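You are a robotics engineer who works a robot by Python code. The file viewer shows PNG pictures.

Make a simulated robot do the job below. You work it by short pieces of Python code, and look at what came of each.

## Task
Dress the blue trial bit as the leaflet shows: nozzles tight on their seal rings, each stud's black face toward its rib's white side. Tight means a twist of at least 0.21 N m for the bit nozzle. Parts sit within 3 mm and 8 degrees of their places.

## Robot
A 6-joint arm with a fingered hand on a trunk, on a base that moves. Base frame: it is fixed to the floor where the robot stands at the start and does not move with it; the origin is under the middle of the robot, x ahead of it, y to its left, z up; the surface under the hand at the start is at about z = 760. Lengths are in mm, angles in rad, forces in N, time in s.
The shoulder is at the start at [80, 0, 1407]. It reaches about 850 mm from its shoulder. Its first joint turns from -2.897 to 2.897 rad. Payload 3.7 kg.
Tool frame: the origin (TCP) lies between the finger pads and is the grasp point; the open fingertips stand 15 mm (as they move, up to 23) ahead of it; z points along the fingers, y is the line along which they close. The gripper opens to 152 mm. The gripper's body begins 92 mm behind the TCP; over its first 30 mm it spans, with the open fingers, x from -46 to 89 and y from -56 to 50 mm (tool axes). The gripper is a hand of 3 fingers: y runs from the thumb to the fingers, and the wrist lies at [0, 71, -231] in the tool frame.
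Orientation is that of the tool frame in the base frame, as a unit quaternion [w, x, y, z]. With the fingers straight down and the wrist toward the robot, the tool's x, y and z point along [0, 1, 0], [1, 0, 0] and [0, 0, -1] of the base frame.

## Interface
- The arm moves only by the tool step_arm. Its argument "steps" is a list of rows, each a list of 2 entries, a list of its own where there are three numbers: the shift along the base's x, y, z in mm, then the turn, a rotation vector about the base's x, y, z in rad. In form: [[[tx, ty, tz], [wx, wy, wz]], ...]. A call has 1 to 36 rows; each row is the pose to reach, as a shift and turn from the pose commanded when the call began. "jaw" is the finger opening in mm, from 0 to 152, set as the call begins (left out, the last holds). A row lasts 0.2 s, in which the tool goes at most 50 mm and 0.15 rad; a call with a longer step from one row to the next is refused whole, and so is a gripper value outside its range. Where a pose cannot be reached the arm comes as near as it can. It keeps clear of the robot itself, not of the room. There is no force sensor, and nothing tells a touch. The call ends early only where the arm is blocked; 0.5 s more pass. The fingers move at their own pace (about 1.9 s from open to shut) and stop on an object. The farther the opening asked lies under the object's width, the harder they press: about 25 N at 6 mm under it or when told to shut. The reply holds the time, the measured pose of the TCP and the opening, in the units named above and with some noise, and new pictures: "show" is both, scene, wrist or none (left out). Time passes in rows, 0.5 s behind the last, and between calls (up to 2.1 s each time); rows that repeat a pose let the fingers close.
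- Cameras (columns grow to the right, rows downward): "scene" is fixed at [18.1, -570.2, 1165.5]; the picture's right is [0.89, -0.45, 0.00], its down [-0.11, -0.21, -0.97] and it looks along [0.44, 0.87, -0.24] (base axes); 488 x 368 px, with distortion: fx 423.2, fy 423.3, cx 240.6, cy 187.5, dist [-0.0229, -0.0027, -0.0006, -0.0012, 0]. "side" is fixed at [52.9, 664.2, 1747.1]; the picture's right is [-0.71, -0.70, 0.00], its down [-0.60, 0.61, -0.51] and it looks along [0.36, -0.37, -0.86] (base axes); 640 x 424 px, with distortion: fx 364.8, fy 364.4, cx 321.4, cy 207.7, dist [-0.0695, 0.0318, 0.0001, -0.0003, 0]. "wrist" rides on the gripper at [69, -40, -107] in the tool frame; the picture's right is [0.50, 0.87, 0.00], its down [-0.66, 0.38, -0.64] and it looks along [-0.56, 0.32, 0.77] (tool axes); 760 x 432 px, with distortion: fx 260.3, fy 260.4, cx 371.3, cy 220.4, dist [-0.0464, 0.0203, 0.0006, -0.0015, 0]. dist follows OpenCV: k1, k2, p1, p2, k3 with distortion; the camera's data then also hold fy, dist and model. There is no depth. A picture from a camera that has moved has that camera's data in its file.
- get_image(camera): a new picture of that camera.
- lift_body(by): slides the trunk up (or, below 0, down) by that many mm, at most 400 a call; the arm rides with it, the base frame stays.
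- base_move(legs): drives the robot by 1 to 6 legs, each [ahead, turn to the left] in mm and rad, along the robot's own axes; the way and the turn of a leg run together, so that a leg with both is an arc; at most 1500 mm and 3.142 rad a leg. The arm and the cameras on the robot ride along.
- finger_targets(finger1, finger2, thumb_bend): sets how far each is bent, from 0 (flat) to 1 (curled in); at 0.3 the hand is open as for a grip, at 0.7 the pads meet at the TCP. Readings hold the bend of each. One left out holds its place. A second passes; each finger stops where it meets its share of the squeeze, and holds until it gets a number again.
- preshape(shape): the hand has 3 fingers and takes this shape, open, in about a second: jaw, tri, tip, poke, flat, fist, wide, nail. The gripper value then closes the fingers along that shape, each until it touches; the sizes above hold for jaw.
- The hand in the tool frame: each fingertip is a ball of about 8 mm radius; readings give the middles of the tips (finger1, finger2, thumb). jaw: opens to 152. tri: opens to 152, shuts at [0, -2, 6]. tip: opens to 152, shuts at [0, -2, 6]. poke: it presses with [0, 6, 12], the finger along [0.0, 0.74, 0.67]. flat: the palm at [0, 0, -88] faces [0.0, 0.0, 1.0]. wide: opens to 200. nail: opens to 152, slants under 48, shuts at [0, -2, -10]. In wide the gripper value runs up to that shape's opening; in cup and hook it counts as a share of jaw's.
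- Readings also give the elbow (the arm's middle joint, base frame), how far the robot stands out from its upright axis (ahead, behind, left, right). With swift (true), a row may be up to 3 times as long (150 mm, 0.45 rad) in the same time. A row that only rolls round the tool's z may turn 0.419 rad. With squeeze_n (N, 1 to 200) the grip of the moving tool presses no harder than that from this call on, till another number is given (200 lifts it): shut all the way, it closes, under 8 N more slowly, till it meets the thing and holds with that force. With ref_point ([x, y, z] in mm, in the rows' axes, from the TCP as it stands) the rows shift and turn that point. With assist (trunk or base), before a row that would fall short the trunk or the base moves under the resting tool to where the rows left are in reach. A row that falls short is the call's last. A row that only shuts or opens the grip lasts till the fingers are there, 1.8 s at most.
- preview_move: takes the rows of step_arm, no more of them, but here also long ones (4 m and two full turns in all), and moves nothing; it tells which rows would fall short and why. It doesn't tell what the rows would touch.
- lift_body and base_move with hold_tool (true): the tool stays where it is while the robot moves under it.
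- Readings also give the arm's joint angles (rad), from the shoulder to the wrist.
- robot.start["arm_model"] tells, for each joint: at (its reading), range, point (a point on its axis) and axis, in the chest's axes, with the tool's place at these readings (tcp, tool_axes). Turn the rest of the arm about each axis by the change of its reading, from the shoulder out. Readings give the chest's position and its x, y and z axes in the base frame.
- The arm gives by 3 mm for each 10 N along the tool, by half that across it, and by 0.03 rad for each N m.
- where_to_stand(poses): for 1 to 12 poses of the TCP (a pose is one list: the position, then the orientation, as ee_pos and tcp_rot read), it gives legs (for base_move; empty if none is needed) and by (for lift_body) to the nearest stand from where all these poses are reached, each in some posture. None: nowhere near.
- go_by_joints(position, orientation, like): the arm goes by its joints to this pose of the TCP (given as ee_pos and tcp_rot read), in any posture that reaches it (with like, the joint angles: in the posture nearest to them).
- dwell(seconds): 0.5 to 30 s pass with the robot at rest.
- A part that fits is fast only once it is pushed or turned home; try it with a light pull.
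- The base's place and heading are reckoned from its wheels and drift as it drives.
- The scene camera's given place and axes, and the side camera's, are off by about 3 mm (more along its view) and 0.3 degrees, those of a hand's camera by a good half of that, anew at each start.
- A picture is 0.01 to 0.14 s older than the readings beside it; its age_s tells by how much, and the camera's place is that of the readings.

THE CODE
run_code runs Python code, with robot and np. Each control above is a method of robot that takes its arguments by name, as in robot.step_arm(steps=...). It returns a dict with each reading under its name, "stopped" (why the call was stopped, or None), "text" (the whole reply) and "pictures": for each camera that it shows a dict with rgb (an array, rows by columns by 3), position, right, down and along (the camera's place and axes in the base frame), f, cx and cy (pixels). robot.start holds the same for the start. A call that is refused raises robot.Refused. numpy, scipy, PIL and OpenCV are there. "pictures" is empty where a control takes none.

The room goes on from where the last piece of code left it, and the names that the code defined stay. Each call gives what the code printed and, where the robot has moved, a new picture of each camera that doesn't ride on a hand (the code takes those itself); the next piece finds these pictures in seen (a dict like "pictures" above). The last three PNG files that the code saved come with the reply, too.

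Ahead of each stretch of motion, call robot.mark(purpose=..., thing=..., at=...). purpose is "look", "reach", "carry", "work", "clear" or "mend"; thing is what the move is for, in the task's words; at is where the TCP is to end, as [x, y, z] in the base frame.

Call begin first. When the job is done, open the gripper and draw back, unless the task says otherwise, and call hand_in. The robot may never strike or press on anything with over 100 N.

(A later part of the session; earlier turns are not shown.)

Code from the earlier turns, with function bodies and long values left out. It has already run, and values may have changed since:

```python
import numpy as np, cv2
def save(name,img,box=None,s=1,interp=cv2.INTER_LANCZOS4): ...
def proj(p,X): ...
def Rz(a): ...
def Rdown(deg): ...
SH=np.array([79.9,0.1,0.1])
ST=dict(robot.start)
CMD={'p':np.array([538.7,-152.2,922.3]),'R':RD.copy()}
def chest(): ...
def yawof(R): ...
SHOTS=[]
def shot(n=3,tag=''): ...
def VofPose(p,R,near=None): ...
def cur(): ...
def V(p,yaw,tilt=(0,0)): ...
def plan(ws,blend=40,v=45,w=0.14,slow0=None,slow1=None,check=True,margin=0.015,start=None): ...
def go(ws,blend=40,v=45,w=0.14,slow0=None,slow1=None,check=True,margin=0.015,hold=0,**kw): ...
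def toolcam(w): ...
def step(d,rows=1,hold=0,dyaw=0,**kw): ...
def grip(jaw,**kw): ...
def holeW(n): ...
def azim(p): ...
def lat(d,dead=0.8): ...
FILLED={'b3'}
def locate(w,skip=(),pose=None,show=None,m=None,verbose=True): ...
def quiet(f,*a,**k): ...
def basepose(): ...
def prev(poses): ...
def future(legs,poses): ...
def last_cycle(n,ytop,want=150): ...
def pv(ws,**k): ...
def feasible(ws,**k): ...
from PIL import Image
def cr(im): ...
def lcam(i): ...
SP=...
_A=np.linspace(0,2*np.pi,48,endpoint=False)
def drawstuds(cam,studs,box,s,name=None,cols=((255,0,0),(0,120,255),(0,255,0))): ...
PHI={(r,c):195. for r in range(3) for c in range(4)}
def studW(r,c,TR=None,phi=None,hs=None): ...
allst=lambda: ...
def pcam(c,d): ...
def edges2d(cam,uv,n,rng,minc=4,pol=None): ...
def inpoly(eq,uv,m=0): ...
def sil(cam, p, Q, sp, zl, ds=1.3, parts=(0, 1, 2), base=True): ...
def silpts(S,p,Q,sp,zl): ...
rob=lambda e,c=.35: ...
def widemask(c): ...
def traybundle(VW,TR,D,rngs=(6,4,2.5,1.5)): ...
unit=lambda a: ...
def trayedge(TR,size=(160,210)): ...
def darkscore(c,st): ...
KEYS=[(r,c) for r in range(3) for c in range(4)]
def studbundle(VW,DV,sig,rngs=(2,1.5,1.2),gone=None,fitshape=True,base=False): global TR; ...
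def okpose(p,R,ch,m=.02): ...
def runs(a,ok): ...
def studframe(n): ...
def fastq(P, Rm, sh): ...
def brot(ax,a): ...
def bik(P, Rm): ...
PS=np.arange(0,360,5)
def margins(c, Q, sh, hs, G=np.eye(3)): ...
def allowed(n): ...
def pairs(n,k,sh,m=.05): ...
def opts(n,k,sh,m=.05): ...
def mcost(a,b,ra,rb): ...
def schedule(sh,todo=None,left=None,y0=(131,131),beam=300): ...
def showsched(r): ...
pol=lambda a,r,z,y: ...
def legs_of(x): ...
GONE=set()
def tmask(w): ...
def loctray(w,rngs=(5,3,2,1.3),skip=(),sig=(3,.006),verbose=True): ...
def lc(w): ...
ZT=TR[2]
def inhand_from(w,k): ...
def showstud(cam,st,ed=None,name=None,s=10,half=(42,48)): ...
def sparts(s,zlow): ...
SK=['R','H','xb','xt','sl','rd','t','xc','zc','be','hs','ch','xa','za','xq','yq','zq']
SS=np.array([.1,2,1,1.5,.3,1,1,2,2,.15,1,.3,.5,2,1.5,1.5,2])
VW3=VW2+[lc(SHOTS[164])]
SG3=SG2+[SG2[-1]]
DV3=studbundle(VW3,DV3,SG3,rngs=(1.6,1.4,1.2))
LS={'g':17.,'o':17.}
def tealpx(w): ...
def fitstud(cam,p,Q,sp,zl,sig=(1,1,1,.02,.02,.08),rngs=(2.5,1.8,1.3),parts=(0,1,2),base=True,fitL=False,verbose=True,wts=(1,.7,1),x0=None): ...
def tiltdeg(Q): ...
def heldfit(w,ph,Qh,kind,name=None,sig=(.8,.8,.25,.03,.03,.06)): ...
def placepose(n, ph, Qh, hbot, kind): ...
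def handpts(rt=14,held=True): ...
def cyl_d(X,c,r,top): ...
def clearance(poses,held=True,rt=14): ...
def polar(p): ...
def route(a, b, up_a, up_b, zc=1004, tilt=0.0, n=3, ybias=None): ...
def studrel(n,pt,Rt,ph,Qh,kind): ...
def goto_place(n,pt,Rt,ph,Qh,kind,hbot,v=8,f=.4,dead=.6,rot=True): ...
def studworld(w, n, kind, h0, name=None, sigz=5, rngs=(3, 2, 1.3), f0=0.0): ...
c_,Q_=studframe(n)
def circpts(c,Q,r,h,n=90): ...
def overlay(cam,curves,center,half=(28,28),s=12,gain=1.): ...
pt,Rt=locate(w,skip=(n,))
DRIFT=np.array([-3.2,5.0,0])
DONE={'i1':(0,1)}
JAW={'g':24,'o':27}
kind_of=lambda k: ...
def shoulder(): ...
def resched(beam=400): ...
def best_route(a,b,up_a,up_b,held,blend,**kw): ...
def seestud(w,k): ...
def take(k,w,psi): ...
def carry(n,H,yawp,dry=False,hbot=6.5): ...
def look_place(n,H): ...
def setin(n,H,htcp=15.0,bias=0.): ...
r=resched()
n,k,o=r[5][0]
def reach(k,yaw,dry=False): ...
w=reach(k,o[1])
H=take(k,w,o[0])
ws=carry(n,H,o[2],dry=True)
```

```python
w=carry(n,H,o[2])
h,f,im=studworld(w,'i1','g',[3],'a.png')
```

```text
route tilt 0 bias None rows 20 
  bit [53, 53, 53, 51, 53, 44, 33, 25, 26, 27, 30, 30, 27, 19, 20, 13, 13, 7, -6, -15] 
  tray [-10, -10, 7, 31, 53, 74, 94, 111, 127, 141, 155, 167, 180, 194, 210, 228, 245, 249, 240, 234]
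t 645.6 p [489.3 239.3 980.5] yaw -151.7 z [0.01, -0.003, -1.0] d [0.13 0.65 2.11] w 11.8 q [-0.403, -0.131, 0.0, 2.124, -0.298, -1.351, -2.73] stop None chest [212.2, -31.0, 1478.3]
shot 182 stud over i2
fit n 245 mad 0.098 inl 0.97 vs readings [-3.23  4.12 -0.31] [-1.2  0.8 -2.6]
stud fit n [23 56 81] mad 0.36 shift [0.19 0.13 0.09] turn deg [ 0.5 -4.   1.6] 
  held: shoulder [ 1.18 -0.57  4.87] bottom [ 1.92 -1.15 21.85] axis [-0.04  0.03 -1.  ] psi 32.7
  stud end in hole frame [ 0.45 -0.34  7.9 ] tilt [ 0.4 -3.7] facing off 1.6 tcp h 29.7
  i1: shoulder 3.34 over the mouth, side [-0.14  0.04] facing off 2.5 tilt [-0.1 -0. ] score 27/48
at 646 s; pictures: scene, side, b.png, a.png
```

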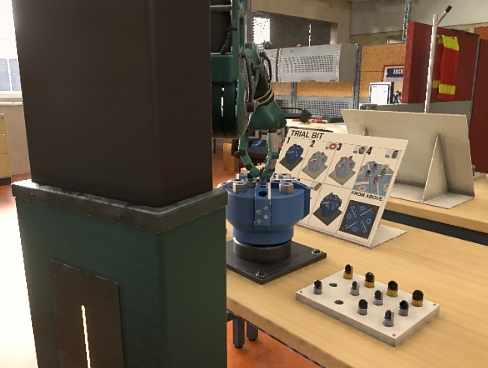

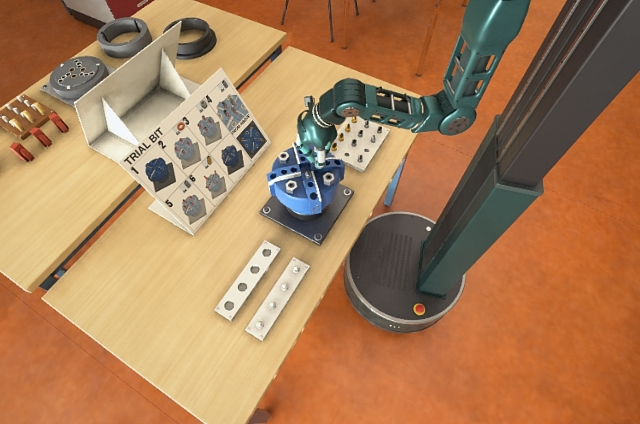

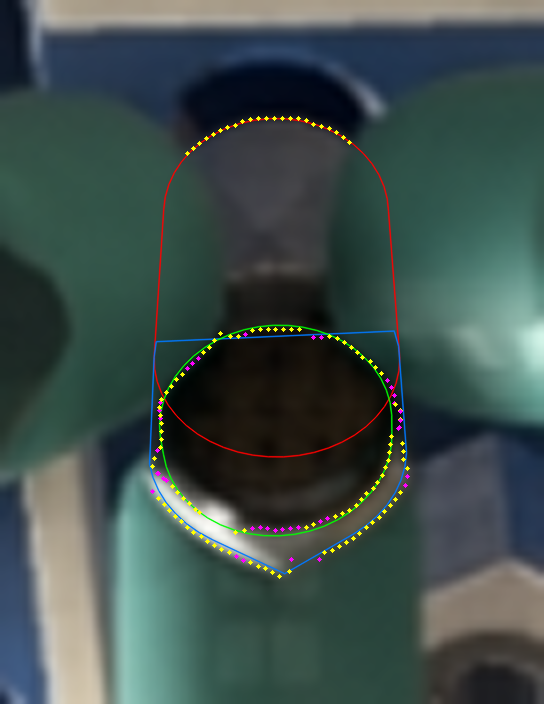

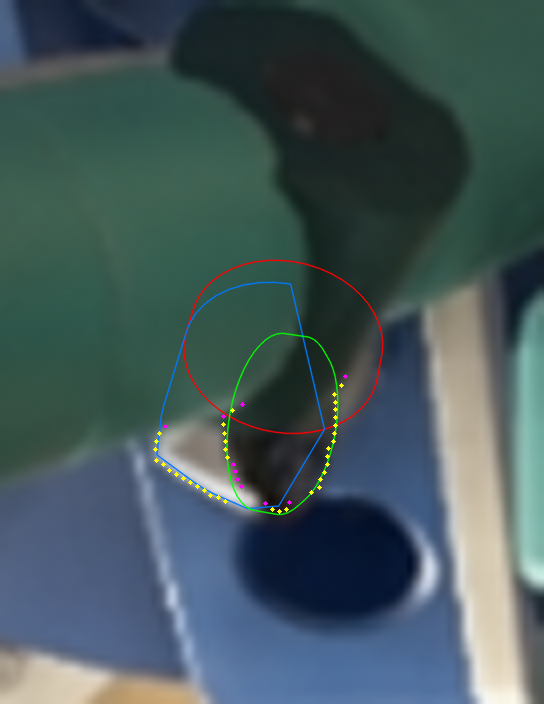

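```python
im=np.hstack([SHOTS[i]['rgb'][160:235,340:400] for i in (181,182,165,167)]); save('a.png',im,None,7)
for ig,ic,kk in ((181,182,(1,0)),(165,167,(0,1)),(165,166,(0,1))):
    p0,Q0=inhand_from(SHOTS[ig],kk); print('tray hole in tool',p0)
    for L in (17,18,19):
        tc=toolcam(SHOTS[ic]); st,ed=fitstud(tc,p0,Q0,SP['g'],-L,sig=(.8,.8,.25,.03,.03,.06),wts=(1.6,.7,1),verbose=False)
        print('  L',L,'shoulder',st[0],'foot',st[0]+st[1]@[0,0,-L],'score %.1f'%np.exp(-(ed[1]/.5)**2).sum())
```

```text
tray hole in tool [ 1.27 -0.11  4.96]
  L 17 shoulder [ 1.16 -0.57  4.89] foot [ 1.94 -1.14 21.86] score 87.9
  L 18 shoulder [ 0.97 -0.44  4.89] foot [ 1.38 -0.84 22.88] score 101.9
  L 19 shoulder [ 0.83 -0.34  4.9 ] foot [ 0.83 -0.52 23.9 ] score 108.7
tray hole in tool [1.1  0.41 4.11]
  L 17 shoulder [ 0.61 -0.19  4.01] foot [ 1.3  -0.29 20.99] score 82.6
  L 18 shoulder [ 0.38 -0.08  4.01] foot [ 0.72 -0.   22.01] score 90.8
  L 19 shoulder [0.19 0.01 4.04] foot [ 0.16  0.29 23.04] score 95.1
tray hole in tool [1.1  0.41 4.11]
  L 17 shoulder [0.57 0.04 4.11] foot [ 1.12 -0.01 21.1 ] score 84.9
  L 18 shoulder [0.37 0.19 4.09] foot [ 0.61  0.34 22.09] score 93.7
  L 19 shoulder [0.18 0.27 4.12] foot [ 0.07  0.68 23.11] score 94.9
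at 646 s; pictures: a.png
```

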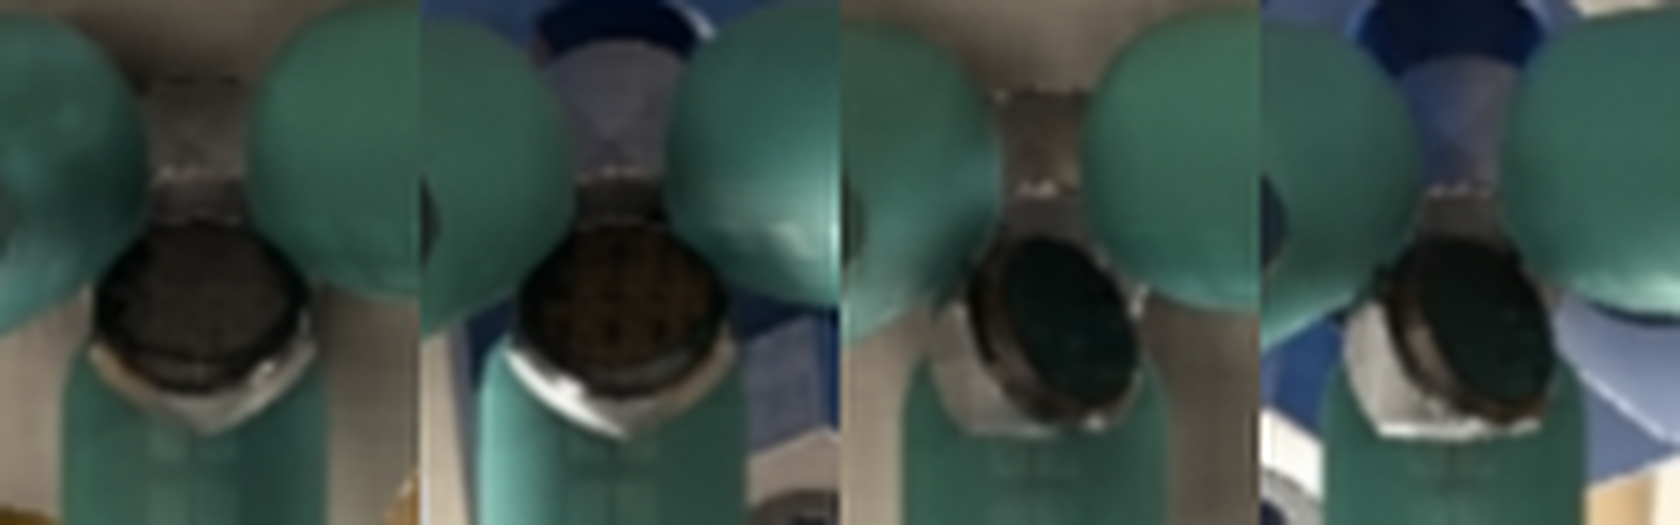

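```python
LS={'g':18.7,'o':18.7}
def setin(n,H,htcp=15.0,bias=0.):
    w=H['w']; pt,Rt=w['loc']; kind=H['kind']; ph,Qh=H['ph'],H['Qh']@Rz(np.radians(-bias)); assert w['q']>.85
    hb=htcp-(ph+Qh@[0,0,-LS[kind]])[2]; bot,rv=H['rel']
    if np.hypot(*bot[:2])>1.5:
        goto_place(n,pt,Rt,ph,Qh,kind,1.8); w=shot(2,'mouth '+n); pt,Rt=locate(w,skip=(n,)); bot,rv=studrel(n,pt,Rt,ph,Qh,kind)
    goto_place(n,pt,Rt,ph,Qh,kind,hb,v=5,f=min(.4,max(.1,(bot[2]-1.5)/(bot[2]-hb))),dead=.4)
    w=shot(2,'stud in '+n); pt,Rt=locate(w,skip=(n,)); bot,rv=studrel(n,pt,Rt,ph,Qh,kind); h,f,im1=studworld(w,n,kind,[bot[2]+LS[kind]])
    Image.fromarray(im1).save('c.png'); assert h<13.2 and w['q']>.8,'not in'
    grip(JAW[kind]); w=shot(3,'stud let go '+n); pt,Rt=locate(w,skip=(n,)); h,f,im2=studworld(w,n,kind,[3,6,10])
    Image.fromarray(np.hstack([im1,im2])).save('c.png'); FILLED.add(n); DONE[n]=H['k']; return h,f
carry.__defaults__=(False,5.)
p0,Q0=inhand_from(SHOTS[181],k); H['ph'],H['Qh'],_=heldfit(w,p0,Q0,'g',None); H['rel']=studrel(n,*w['loc'],H['ph'],H['Qh'],'g')
setin(n,H)
```

```text
stud fit n [23 55 79] mad 0.25 shift [-0.23  0.43  0.07] turn deg [ 0.6 -0.7  3.5] 
  held: shoulder [ 0.87 -0.38  4.9 ] bottom [ 0.98 -0.64 23.59] axis [-0.01  0.01 -1.  ] psi 31.9
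  stud end in hole frame [-0.6  -0.28  6.14] tilt [ 0.5 -1.2] facing off 0.9 tcp h 29.7
t 647.3 p [489.5 239.8 964.7] yaw -152.8 z [-0.009, 0.001, -1.0] d [-0.48  1.24  1.02] w 11.1 q [-0.389, -0.133, 0.0, 2.072, -0.288, -1.311, -2.705] stop None chest [212.6, -31.3, 1478.3]
shot 183 stud in i2
fit n 197 mad 0.098 inl 0.97 vs readings [-4.13  3.98 -0.85] [-1.   0.5 -2.1]
  stud end in hole frame [-0.9   0.03 -9.2 ] tilt [ 0.2 -0.2] facing off -0.2 tcp h 14.4
  i2: shoulder 10.66 over the mouth, side [-0.1  -0.16] facing off 1.8 tilt [0.2 0.3] score 92/141
t 648.5 p [489.3 239.7 964.7] yaw -152.8 z [-0.009, 0.001, -1.0] d [-0.68  1.14  1.02] w 24.7 q [-0.387, -0.133, 0.0, 2.072, -0.284, -1.311, -2.707] stop None chest [212.2, -31.1, 1478.3]
tips [[17.9, 10.1, 6.0], [-18.3, 10.7, 6.4], [-0.2, -19.8, 6.2]] [0.64, 0.64, 0.63]
shot 184 stud let go i2
fit n 179 mad 0.113 inl 0.99 vs readings [-4.16  3.95 -0.75] [ 0.2  1.1 -1.9]
  i2: shoulder 3.63 over the mouth, side [0.13 0.16] facing off 2.1 tilt [-0.2  0.2] score 100/136
at 649 s; pictures: scene, side, c.png
```

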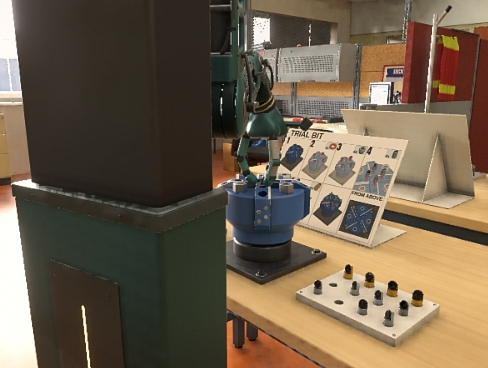

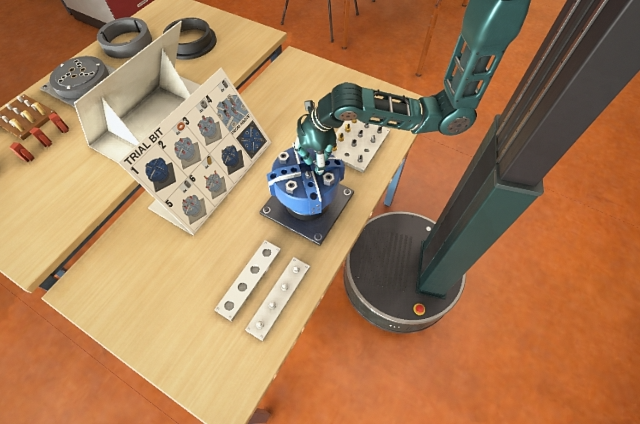

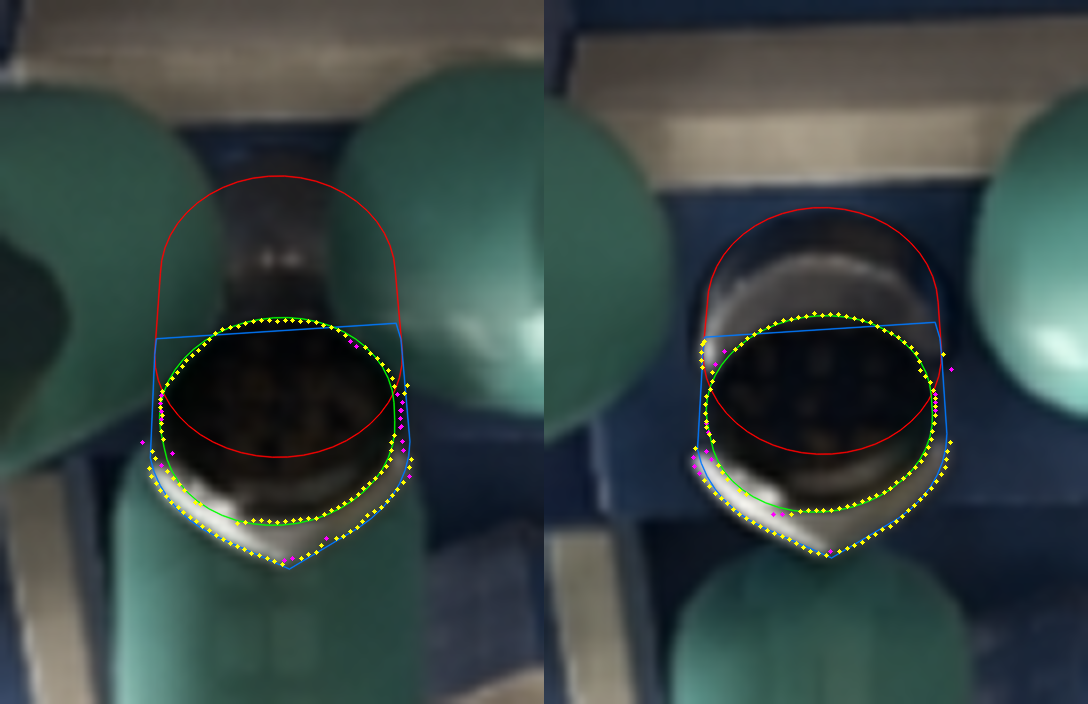

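```python
def nextone():
    global n,k,o,H,w
    r=quiet(resched); n,k,o=r[5][0]; print(n,k,'psi',o[0],'yaw %.0f -> %.0f rel %.0f -> %.0f margin %.2f'%(o[1],o[2],o[3],o[4],o[6]))
    w=reach(k,o[1]); H=take(k,w,o[0]); return carry(n,H,o[2],dry=True)
ws=nextone()
```

```text
i0 (1, 1) psi 5 yaw 166 -> 154 rel 169 -> 105 margin 0.17
  route tilt 0 bias 1.6 rows 13 
  bit [-7, 6, 23, 24, 29, 29, 40, 45, 61, 76, 84, 85, 85] 
  tray [227, 237, 245, 226, 204, 183, 161, 134, 99, 60, 31, 12, 3]
t 651.6 p [556.2  -5.  825.6] yaw 165.7 z [-0.001, 0.002, -1.0] d [0.69 1.07 2.63] w 25.2 q [0.531, -0.23, 0.0, 1.62, -0.246, -0.723, -2.756] stop None chest [212.4, -31.1, 1478.3]
shot 185 over stud (1, 1)
tray fit n 426 mad 0.25 inl 0.69 vs readings [-4.39  3.59 -1.11] [-1.6 -0.1 -4.5]
stud fit n [17 17 33] mad 0.33 shift [ 0.08 -0.17  0.01] turn deg [ 0.   0.1 -5.4] 
  facing 155.4
t 653.1 p [556.2  -5.6 791.4] yaw 160.5 z [-0.003, 0.005, -1.0] d [0.45 0.53 0.37] w 25.2 q [0.504, -0.188, 0.0, 1.449, -0.396, -0.639, -2.525] stop None chest [212.1, -31.1, 1478.3]
shot 186 at stud (1, 1)
tray fit n 458 mad 0.22 inl 0.77 vs readings [-4.28  3.89 -0.22] [-1.1 -1.  -2.9]
  tcp over tray [-0.71 -0.   14.96]
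stud fit n [31 23 36] mad 0.31 shift [-0.06 -0.   -0.02] turn deg [-0. -0.  1.] 
  facing 156.4
t 654.2 p [555.9  -5.6 791. ] yaw 160.5 z [-0.005, 0.007, -1.0] d [ 0.15  0.53 -0.03] w 14.0 q [0.504, -0.188, 0.0, 1.449, -0.396, -0.639, -2.525] stop None chest [212.3, -31.2, 1478.3]
tips [[10.8, 5.9, 4.6], [-12.4, 6.7, 5.1], [0.2, -14.5, 5.2]] [0.68, 0.67, 0.66]
shot 187 gripped (1, 1)
tray fit n 411 mad 0.25 inl 0.73 vs readings [-4.33  3.93 -0.41] [-2.6 -1.5 -2.9]
stud fit n [ 0 15 39] mad 0.28 shift [-0.52  0.26 -0.02] turn deg [-0.2 -0.4  0.8] 
  in hand [ 0.21 -1.68  3.45] [ 0. -0. -1.]
  route tilt 0 bias None rows 15 
  bit [92, 92, 91, 79, 63, 45, 38, 30, 17, 12, 12, 12, 6, -7, -16] 
  tray [-10, -10, 6, 42, 82, 117, 147, 174, 199, 224, 252, 277, 286, 279, 273]
every row is in reach
at 654 s; pictures: scene, side, a.png
```

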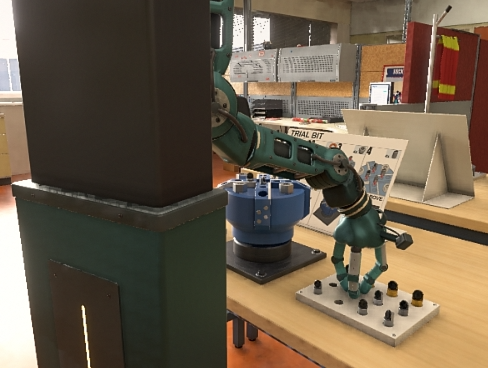

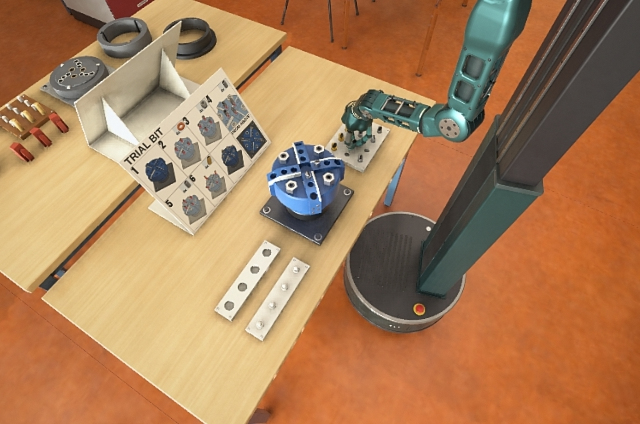

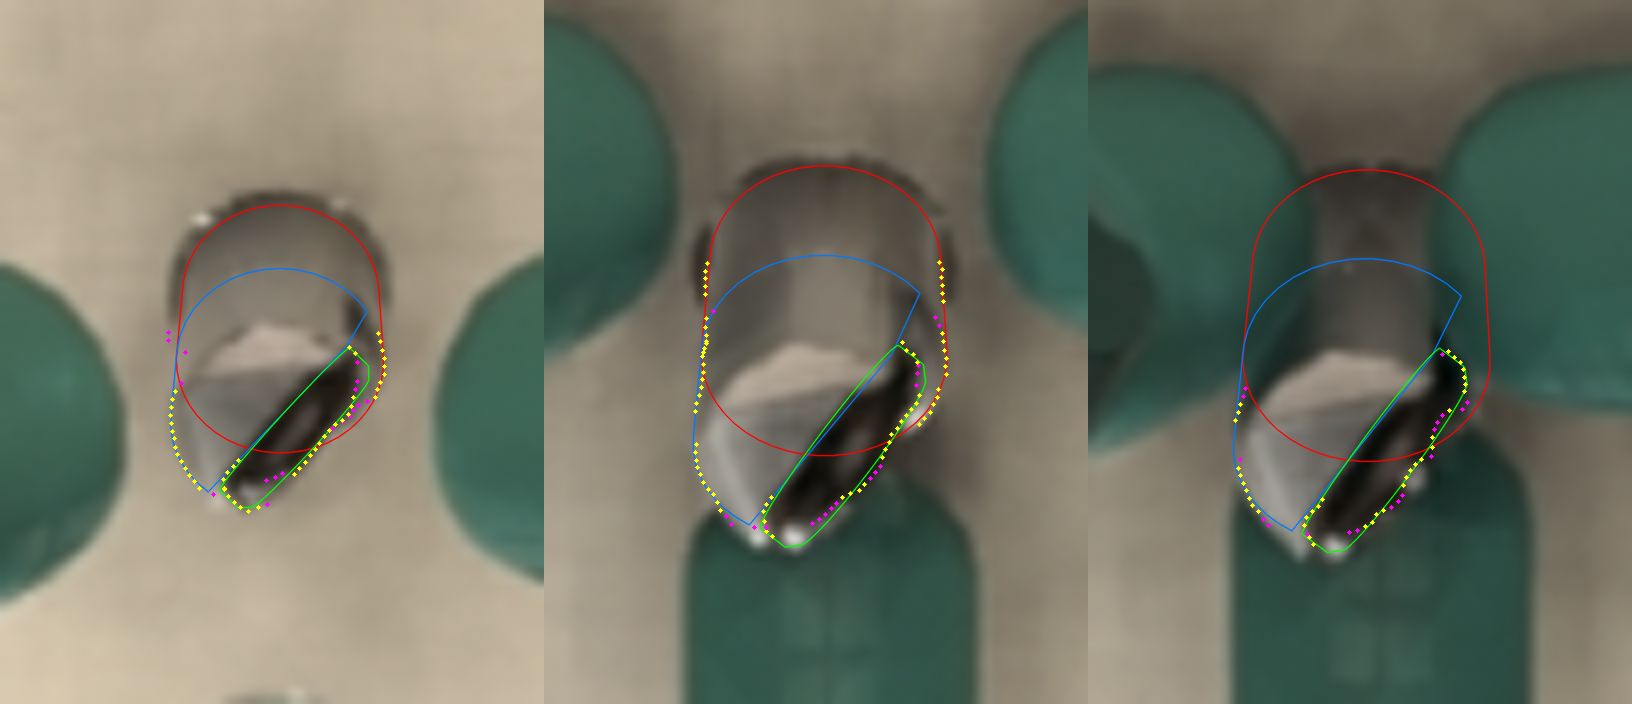

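```python
def sparts(s,zlow):
    R=s['R']; c=np.c_[np.cos(_A),np.sin(_A),0*_A]
    sh=np.r_[c*R,c*R+[0,0,zlow]]
    def arc(x0,z,sl=0):
        a0=np.arccos(np.clip(x0/R,-1,1)); a=np.linspace(a0,2*np.pi-a0,24); return np.c_[R*np.cos(a),R*np.sin(a),z+sl*(R*np.cos(a)-x0)]
    xp=lambda z:s['xc']-(z-s['zc'])*np.tan(s['be'])-s['t']/np.cos(s['be']); xj=xp(s['zq'])+s['xq']
    hd=np.r_[arc(s['xb'],0),arc(s['xt'],s['H'],s['sl']),[[s['xa'],0,s['za']],[xj,s['yq'],s['zq']],[xj,-s['yq'],s['zq']]]]
    n=np.array([np.cos(s['be']),0,np.sin(s['be'])]); up=np.array([-n[2],0,n[0]]); cc=np.array([s['xc'],0,s['zc']])
    e=np.cos(_A)[:,None]*[0,1,0]+np.sin(_A)[:,None]*up
    return sh,hd,np.r_[cc+(s['rd']-s['ch'])*e,cc+s['rd']*e-n*s['ch'],cc+s['rd']*e-n*s['t']]
_sil0=sil
def sil(cam,p,Q,sp,zl,ds=1.3,parts=(0,1,2),base=True):
    S=_sil0(cam,p,Q,sp,zl,ds,parts,base)
    if S is None or 2 not in parts: return S
    cl=Q.T@(cam['position']-p); front=(cl-[sp['xc'],0,sp['zc']])@[np.cos(sp['be']),0,np.sin(sp['be'])]>-sp['t']
    if front: return S
    i,j=96+49,96+50; X=p+np.vstack(sparts(sp,zl))[[i,j,96+48]]@Q.T; uv=proj(cam,X); t=uv[1]-uv[0]; l=np.linalg.norm(t); nn=np.array([t[1],-t[0]])/l; nn*=np.sign(nn@(uv[2]-uv[0]))
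    f=np.arange(.14,.87,ds/l); m=len(f)
    return [np.r_[S[0],[i]*m].astype(int),np.r_[S[1],[j]*m].astype(int),np.r_[S[2],f],np.vstack([S[3],np.tile(nn,(m,1))]),np.r_[S[4],[2]*m].astype(int)]
for kk,f in (('g',1),('o',1.19)): SP[kk].update(xq=0.,yq=7*f,zq=11.2*f)
SS[SK.index('xq')]=.3; PHI[1,1]=160.; PHI[0,1]=202.5; PHI[1,0]=217.
new=[179,180,185,186]; VW4=VW3+[lc(SHOTS[i]) for i in new]; SG4=SG3+[SG3[-1]]*4; DV4=np.r_[DV3,np.zeros((4,6))]; GN4=[set()]*len(VW3)+[SHOTS[i]['gone'] for i in new]
DV4=studbundle(VW4,DV4,SG4,rngs=(1.8,1.5,1.2),gone=GN4)
ims=[]
for i in (185,186):
    c=lc(SHOTS[i]); st,ed=fitstud(c,*studW(1,1),sig=(.5,.5,.15,.004,.004,.08),base=False); ims.append(showstud(c,st,ed,s=10,half=(30,40)))
Image.fromarray(np.hstack(ims)).save('a.png')
drawstuds(pcam(VW4[-2],DV4[-2]),[studW(*q) for q in KEYS if q not in GN4[-2]],(150,0,600,330),3.4,'b.png');
```

```text
[558.46 -25.28 776.02   0.25  50.    50.  ] mad 0.17894897238085744 10574
[[ 2.6  8.  -0.3  0.3 -1.1  1. ]
 [ 2.5  4.1 -0.9  5.1 -1.6  3.9]
 [-0.6  0.7  0.4 -2.7  1.7 -2.4]
 [-0.  -0.2  0.   0.1  0.4  0.6]
 [ 0.1 -0.3 -0.   0.4  0.5  0.6]
 [ 0.2 -0.4 -0.2  0.2 -0.   0.2]
 [ 0.1 -0.3 -0.1 -0.4  0.2 -0.1]
 [-0.2 -0.   0.1  0.3 -0.4 -0.2]
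 [ 0.1 -0.1  0.   1.  -0.4  0.4]
 [ 0.   0.1 -0.   0.1 -0.3  0. ]
 [ 0.   0.1  0.  -0.1  0.1 -0.3]
 [-0.   0.   0.   0.1  0.1 -0.2]
 [-0.1 -0.1  0.   0.6 -0.5  0.2]
 [-0.  -0.  -0.   0.5 -0.1  0.1]]
g {'R': 7.98, 'H': 9.24, 'xb': 2.21, 'xt': -0.37, 'sl': -0.04, 'rd': 7.16, 't': 3.06, 'xc': 3.23, 'zc': 8.7, 'be': 0.27, 'hs': 10.95, 'ch': 0.99, 'xa': -8.12, 'za': 11.3, 'xq': -0.52, 'yq': 7.92, 'zq': 10.43}
o {'R': 9.43, 'H': 9.96, 'xb': 1.65, 'xt': -1.46, 'sl': -0.19, 'rd': 8.74, 't': 2.42, 'xc': 2.9, 'zc': 9.81, 'be': 0.28, 'hs': 11.08, 'ch': 0.81, 'xa': -9.63, 'za': 12.96, 'xq': -0.01, 'yq': 9.03, 'zq': 12.83}
[[194.  202.1 218.4 159.6]
 [217.4 159.8 174.7 193.9]
 [174.9 193.4 203.8 217.7]]
stud fit n [19 16 52] mad 0.18 shift [-0.06 -0.13  0.  ] turn deg [0.  0.  0.3] 
stud fit n [32 24 47] mad 0.22 shift [-0.06 -0.04 -0.02] turn deg [-0.  -0.   0.5]
at 654 s; pictures: a.png, b.png
```

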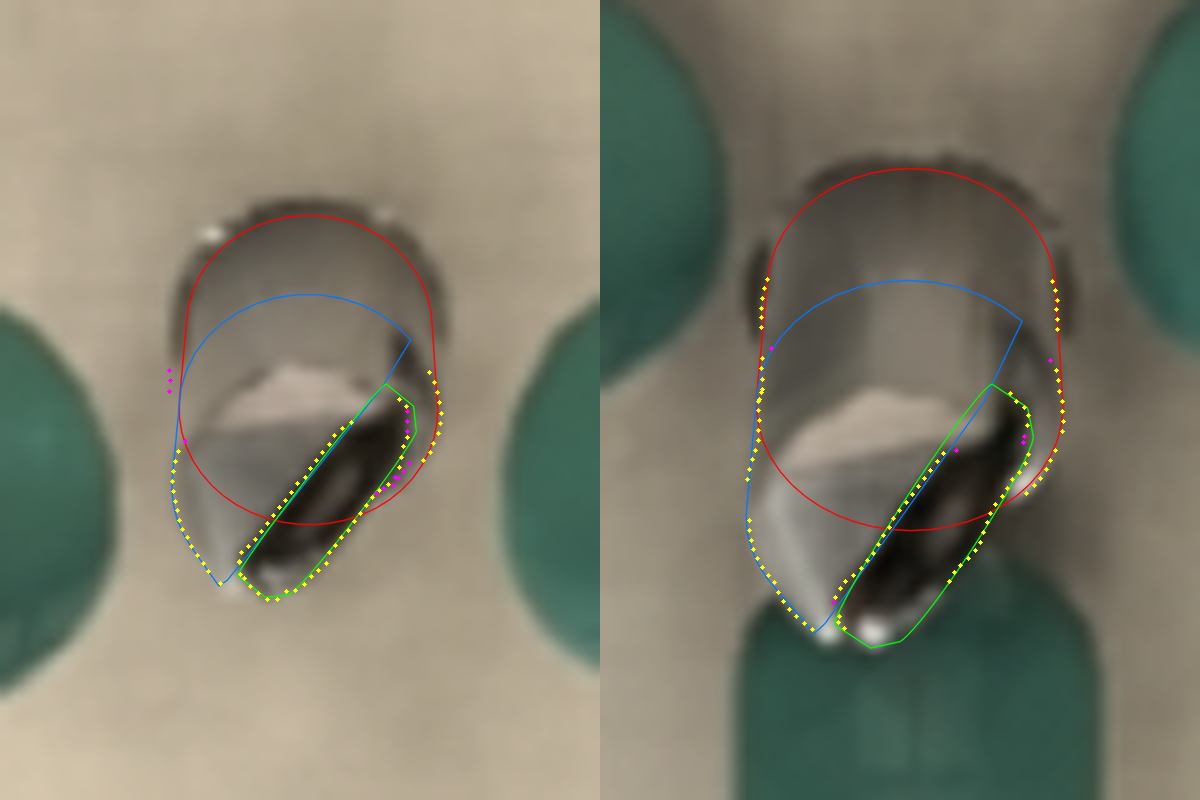

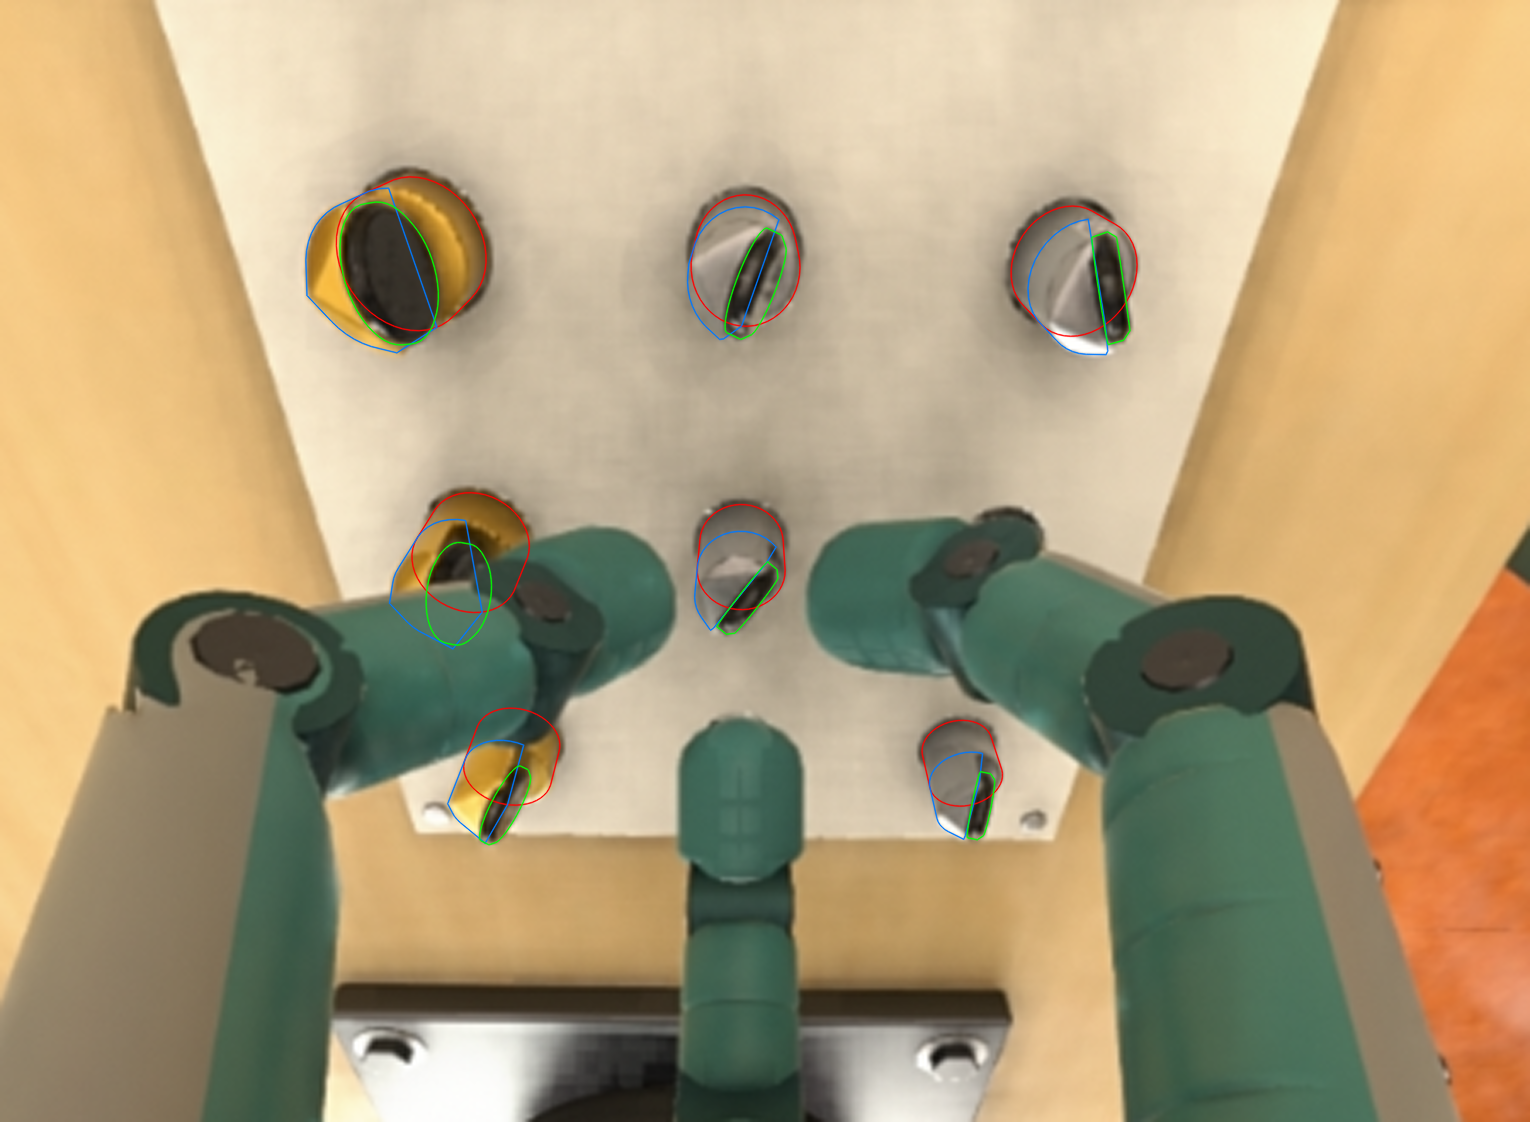

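```python
def regrasp_fit(w,k):
    kind=kind_of(k); pt,Rt=w['loc']; p,Q,sp,zl=studW(*k); c=lc(w)
    st2,ed=fitstud(c,p,Q,sp,zl,sig=(.7,.7,.15,.015,.015,.05),base=False,parts=(1,2))
    H={'k':k,'kind':kind,'ph':Rt.T@(st2[0]-pt),'Qh':Rt.T@st2[1]}; print('  in hand',H['ph'],H['Qh'][:,2].round(3)); return H
H=regrasp_fit(SHOTS[187],k); w=carry(n,H,o[2])
```

```text
stud fit n [ 0 19 51] mad 0.19 shift [-0.44  0.22 -0.02] turn deg [-0.1 -0.4 -0.2] 
  in hand [ 0.11 -1.55  3.43] [-0. -0. -1.]
  route tilt 0 bias None rows 15 
  bit [92, 92, 91, 79, 63, 45, 38, 30, 17, 12, 12, 12, 6, -7, -16] 
  tray [-10, -10, 6, 42, 82, 117, 147, 174, 199, 224, 252, 276, 285, 278, 272]
t 657.7 p [523.3 297.4 977.6] yaw 150.3 z [0.005, 0.003, -1.0] d [0.8  1.98 0.52] w 13.9 q [-0.524, 0.225, 0.0, 1.695, -0.731, -1.838, -1.792] stop None chest [212.3, -30.8, 1478.3]
shot 188 stud over i0
fit n 246 mad 0.100 inl 0.98 vs readings [-3.1   5.1   0.39] [-0.1  0.9 -3.5]
stud fit n [22 20 52] mad 0.18 shift [-0.1  -0.06  0.  ] turn deg [ 0.8 -0.2 -0.5] 
  held: shoulder [ 0.05 -1.65  3.43] bottom [ 0.33 -1.52 22.13] axis [-0.01 -0.01 -1.  ] psi -91.4
  stud end in hole frame [ 0.51 -2.31  6.11] tilt [ 0.6 -0.3] facing off -0.5 tcp h 28.2
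at 658 s; pictures: scene, side, b.png
```

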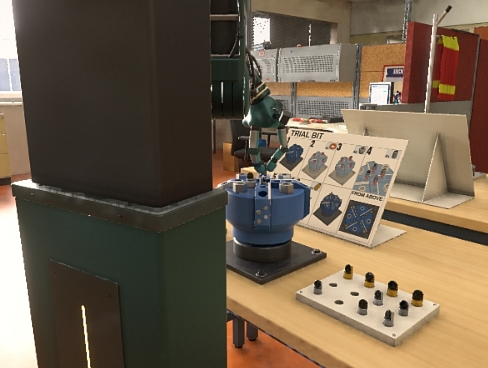

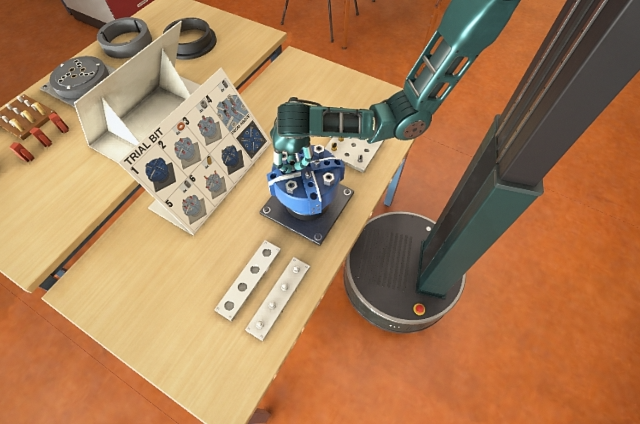

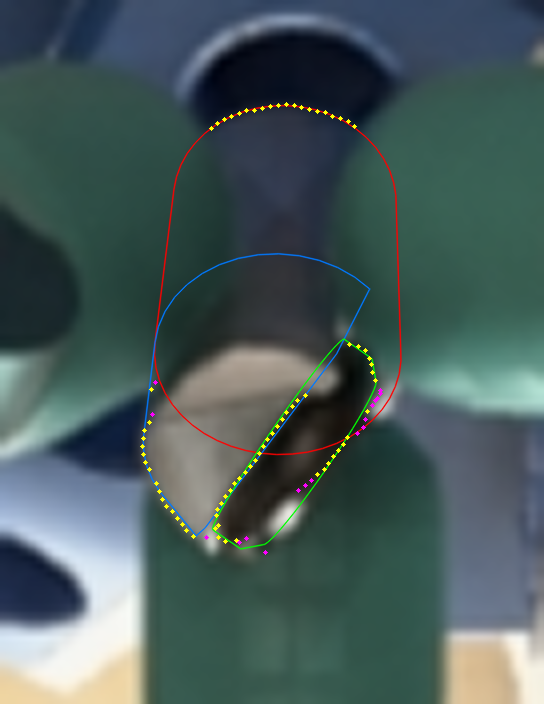

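```python
def studcloud(n):
    c,Q=studframe(n); sp=SP['o' if n[0]=='o' else 'g']; sh,hd,di=sparts(sp,-3); P=np.vstack([sh[:48],hd,di,(hd[24:48]+hd[48])/2,hd[24:48]*[1,1,.5]]); return c+(P+[0,0,3.1])@Q.T
def fingerchain(rho):
    K=np.array([[rho,6,8.3,8],[rho+11.5,-10.6,11.5,8.5],[rho+39,-35,12,9]]); s=np.linspace(0,1,12)[:,None]; C=np.vstack([K[0]+(K[1]-K[0])*s,K[1]+(K[2]-K[1])*s])
    return [np.c_[C[:,0]*np.cos(np.radians(a)),C[:,0]*np.sin(np.radians(a)),C[:,1]] for a in (30,150,270)],C[:,2],C[:,3]
def fingerclear(p,R,rho,others):
    Fs,rv,rc=fingerchain(rho); out=[]
    if not others: return (99,99)
    X=np.vstack([studcloud(m) for m in others])
    D=np.stack([np.linalg.norm((p+F@R.T)[:,None]-X[None],axis=2).min(1) for F in Fs]); return round(float((D-rv).min()),1),round(float((D-rc).min()),1)
def placeclear(n,H,others=None,htcp=15.):
    hb=htcp-(H['ph']+H['Qh']@[0,0,-LS[H['kind']]])[2]; pg,Rg=placepose(n,H['ph'],H['Qh'],hb,H['kind']); others=list(DONE) if others is None else others; R_=SP[H['kind']]['R']
    return {rho:fingerclear(pg,Rg,R_+rho-8,others) for rho in (14,17,18.5,20)}
print(placeclear(n,H))
for nn,oth in (('m0',['i0']),('m1',['i1']),('o0',['m0']),('i3',['i0','i1','i2'])):
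    print(nn)
    for psi in range(60,181,10):
        c,Q=studframe(nn); R_=9.5 if nn[0]=='o' else 8; print('  psi',psi,[fingerclear(c+Q[:,2]*15,Q@Rdown(psi),R_+rho-8,oth) for rho in (14,17,18.5,20)])
```

```text
{14: (5.7, 8.5), 17: (3.9, 6.3), 18.5: (2.9, 5.2), 20: (1.9, 4.1)}
m0
  psi 60 [(-2.5, -1.2), (-3.2, -2.1), (-3.4, -2.4), (-3.5, -2.5)]
  psi 70 [(0.4, 1.7), (0.3, 1.3), (0.3, 1.3), (0.4, 1.4)]
  psi 80 [(3.5, 4.6), (3.8, 4.7), (4.0, 4.8), (4.4, 4.9)]
  psi 90 [(6.5, 7.5), (7.2, 7.7), (7.6, 8.0), (8.0, 8.3)]
  psi 100 [(4.9, 5.6), (5.3, 5.8), (5.6, 6.0), (5.9, 6.2)]
  psi 110 [(1.9, 2.9), (2.0, 2.7), (2.2, 2.7), (2.4, 2.8)]
  psi 120 [(-1.1, 0.1), (-1.3, -0.5), (-1.3, -0.7), (-1.2, -0.7)]
  psi 130 [(-4.0, -2.7), (-4.7, -3.7), (-4.8, -4.1), (-4.8, -4.3)]
  psi 140 [(-6.6, -5.1), (-7.9, -6.7), (-8.2, -7.4), (-8.2, -7.6)]
  psi 150 [(-7.5, -6.2), (-9.2, -7.6), (-9.5, -7.7), (-9.5, -7.8)]
  psi 160 [(-6.6, -5.3), (-8.1, -7.1), (-8.2, -7.4), (-8.8, -7.8)]
  psi 170 [(-5.0, -3.7), (-6.4, -5.3), (-7.0, -5.9), (-7.4, -6.4)]
  psi 180 [(-2.5, -1.2), (-3.2, -2.1), (-3.4, -2.4), (-3.5, -2.5)]
m1
  psi 60 [(-2.5, -1.2), (-3.2, -2.1), (-3.4, -2.4), (-3.5, -2.5)]
  psi 70 [(0.4, 1.7), (0.3, 1.3), (0.3, 1.3), (0.4, 1.4)]
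  psi 80 [(3.5, 4.6), (3.8, 4.7), (4.0, 4.8), (4.4, 4.9)]
  psi 90 [(6.5, 7.5), (7.2, 7.7), (7.6, 8.0), (8.0, 8.3)]
  psi 100 [(4.9, 5.6), (5.3, 5.8), (5.6, 6.0), (5.9, 6.2)]
  psi 110 [(1.9, 2.9), (2.0, 2.7), (2.2, 2.7), (2.4, 2.8)]
  psi 120 [(-1.1, 0.1), (-1.3, -0.5), (-1.3, -0.7), (-1.2, -0.7)]
  psi 130 [(-4.0, -2.7), (-4.7, -3.7), (-4.8, -4.1), (-4.8, -4.3)]
  psi 140 [(-6.6, -5.1), (-7.9, -6.7), (-8.2, -7.4), (-8.2, -7.6)]
  psi 150 [(-7.5, -6.2), (-9.2, -7.6), (-9.5, -7.7), (-9.5, -7.8)]
  psi 160 [(-6.6, -5.3), (-8.1, -7.1), (-8.2, -7.4), (-8.8, -7.8)]
  psi 170 [(-5.0, -3.7), (-6.4, -5.3), (-7.0, -5.9), (-7.4, -6.4)]
  psi 180 [(-2.5, -1.2), (-3.2, -2.1), (-3.4, -2.4), (-3.5, -2.5)]
o0
  psi 60 [(6.5, 7.8), (5.3, 6.3), (4.7, 5.6), (4.2, 4.9)]
  psi 70 [(9.4, 10.1), (8.6, 9.0), (8.2, 8.5), (7.9, 8.2)]
  psi 80 [(12.1, 12.4), (11.7, 12.0), (11.5, 11.8), (11.4, 11.7)]
  psi 90 [(14.6, 14.9), (14.6, 14.9), (14.8, 15.1), (15.0, 15.3)]
  psi 100 [(12.1, 12.4), (11.7, 12.0), (11.7, 12.0), (11.7, 12.0)]
  psi 110 [(9.9, 10.2), (9.0, 9.3), (8.7, 9.0), (8.5, 8.8)]
  psi 120 [(7.2, 8.3), (6.0, 6.9), (5.5, 6.2), (5.1, 5.6)]
  psi 130 [(4.8, 6.1), (3.2, 4.2), (2.4, 3.3), (1.7, 2.4)]
  psi 140 [(2.9, 4.3), (1.1, 2.2), (0.1, 1.2), (-0.8, 0.1)]
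  psi 150 [(1.9, 3.4), (-0.3, 1.0), (-1.4, -0.2), (-2.5, -1.4)]
  psi 160 [(2.4, 3.9), (0.4, 1.7), (-0.6, 0.6), (-1.5, -0.5)]
  psi 170 [(4.2, 5.5), (2.5, 3.6), (1.7, 2.7), (0.9, 1.8)]
  psi 180 [(6.5, 7.8), (5.3, 6.3), (4.7, 5.6), (4.2, 4.9)]
i3
  psi 60 [(7.3, 10.3), (5.6, 8.6), (4.8, 7.5), (3.9, 6.5)]
  psi 70 [(5.7, 8.7), (3.8, 6.8), (2.8, 5.8), (1.9, 4.7)]
  psi 80 [(5.9, 8.9), (4.0, 7.0), (3.1, 6.1), (2.2, 5.0)]
  psi 90 [(6.8, 9.7), (4.9, 7.5), (3.9, 6.4), (2.8, 5.2)]
  psi 100 [(5.9, 8.8), (3.9, 6.4), (2.9, 5.2), (1.8, 4.0)]
  psi 110 [(5.9, 8.9), (4.0, 6.7), (3.1, 5.5), (2.1, 4.3)]
  psi 120 [(7.4, 10.4), (5.5, 8.1), (4.6, 7.1), (3.6, 6.0)]
  psi 130 [(9.7, 12.5), (8.2, 10.7), (7.5, 9.9), (6.8, 9.1)]
  psi 140 [(12.9, 15.5), (11.8, 14.2), (11.4, 13.6), (11.0, 13.1)]
  psi 150 [(16.0, 18.9), (14.1, 17.1), (13.1, 16.1), (12.1, 15.1)]
  psi 160 [(13.4, 16.2), (12.2, 14.7), (11.7, 14.1), (11.2, 13.5)]
  psi 170 [(10.2, 13.1), (8.7, 11.4), (7.9, 10.5), (7.1, 9.6)]
  psi 180 [(7.3, 10.3), (5.6, 8.6), (4.8, 7.5), (3.9, 6.5)]
at 658 s; pictures: none, as the robot has not moved
```

```python
def allowed(n):
    m=PS%120
    if n[0]=='i': return np.ones(len(PS),bool)
    return (m>=80)&(m<=105) if n[0]=='m' else (m>=55)|(m<=5)
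JAW['g']=23
setin(n,H)
h,f,im=studworld(SHOTS[-1],'i1','g',[3]); h,f,im2=studworld(SHOTS[-1],'i2','g',[3]); Image.fromarray(np.hstack([im,im2])).save('a.png')
```

```text
t 658.8 p [522.  293.1 973.6] yaw 150.8 z [0.007, 0.011, -1.0] d [ 0.24 -0.47  0.84] w 13.6 q [-0.522, 0.206, 0.0, 1.703, -0.728, -1.819, -1.785] stop None chest [212.4, -30.8, 1478.3]
shot 189 mouth i0
fit n 236 mad 0.078 inl 0.97 vs readings [-2.92  5.74  0.09] [-0.1 -0.1 -2.8]
  stud end in hole frame [0.24 0.76 1.49] tilt [ 0.1 -0.3] facing off -0.0 tcp h 23.6
t 660.1 p [522.2 294.1 965.3] yaw 150.9 z [0.018, 0.006, -1.0] d [0.2  0.25 1.16] w 13.2 q [-0.525, 0.204, 0.0, 1.67, -0.73, -1.792, -1.761] stop None chest [212.2, -30.8, 1478.3]
shot 190 stud in i0
fit n 224 mad 0.093 inl 0.96 vs readings [-2.78  5.93  0.15] [-0.4  0.5 -4.8]
  stud end in hole frame [-0.59 -0.37 -7.06] tilt [0.1 0.2] facing off -0.0 tcp h 15.1
  i0: shoulder 11.78 over the mouth, side [-0.35 -0.17] facing off 0.3 tilt [ 0.2 -0.8] score 52/73
t 661.5 p [522.1 294.3 965.5] yaw 150.9 z [0.018, 0.006, -1.0] d [0.1  0.45 1.36] w 22.7 q [-0.527, 0.204, 0.0, 1.67, -0.731, -1.794, -1.761] stop None chest [212.2, -30.9, 1478.3]
tips [[15.2, 8.9, 5.8], [-16.5, 9.6, 5.9], [-0.5, -18.1, 5.9]] [0.65, 0.65, 0.64]
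shot 191 stud let go i0
fit n 225 mad 0.100 inl 0.97 vs readings [-2.8   5.98 -0.05] [-1.4  0.6 -4.6]
  i0: shoulder 3.23 over the mouth, side [0.16 0.07] facing off 2.6 tilt [-0.1  0.3] score 46/74
  i1: shoulder 6.45 over the mouth, side [-0.05  0.02] facing off 0.7 tilt [-0.  -0.1] score 7/15
  i2: shoulder 4.25 over the mouth, side [0.31 0.12] facing off 2.0 tilt [-0.3  0.4] score 150/193
at 661 s; pictures: scene, side, c.png, a.png
```

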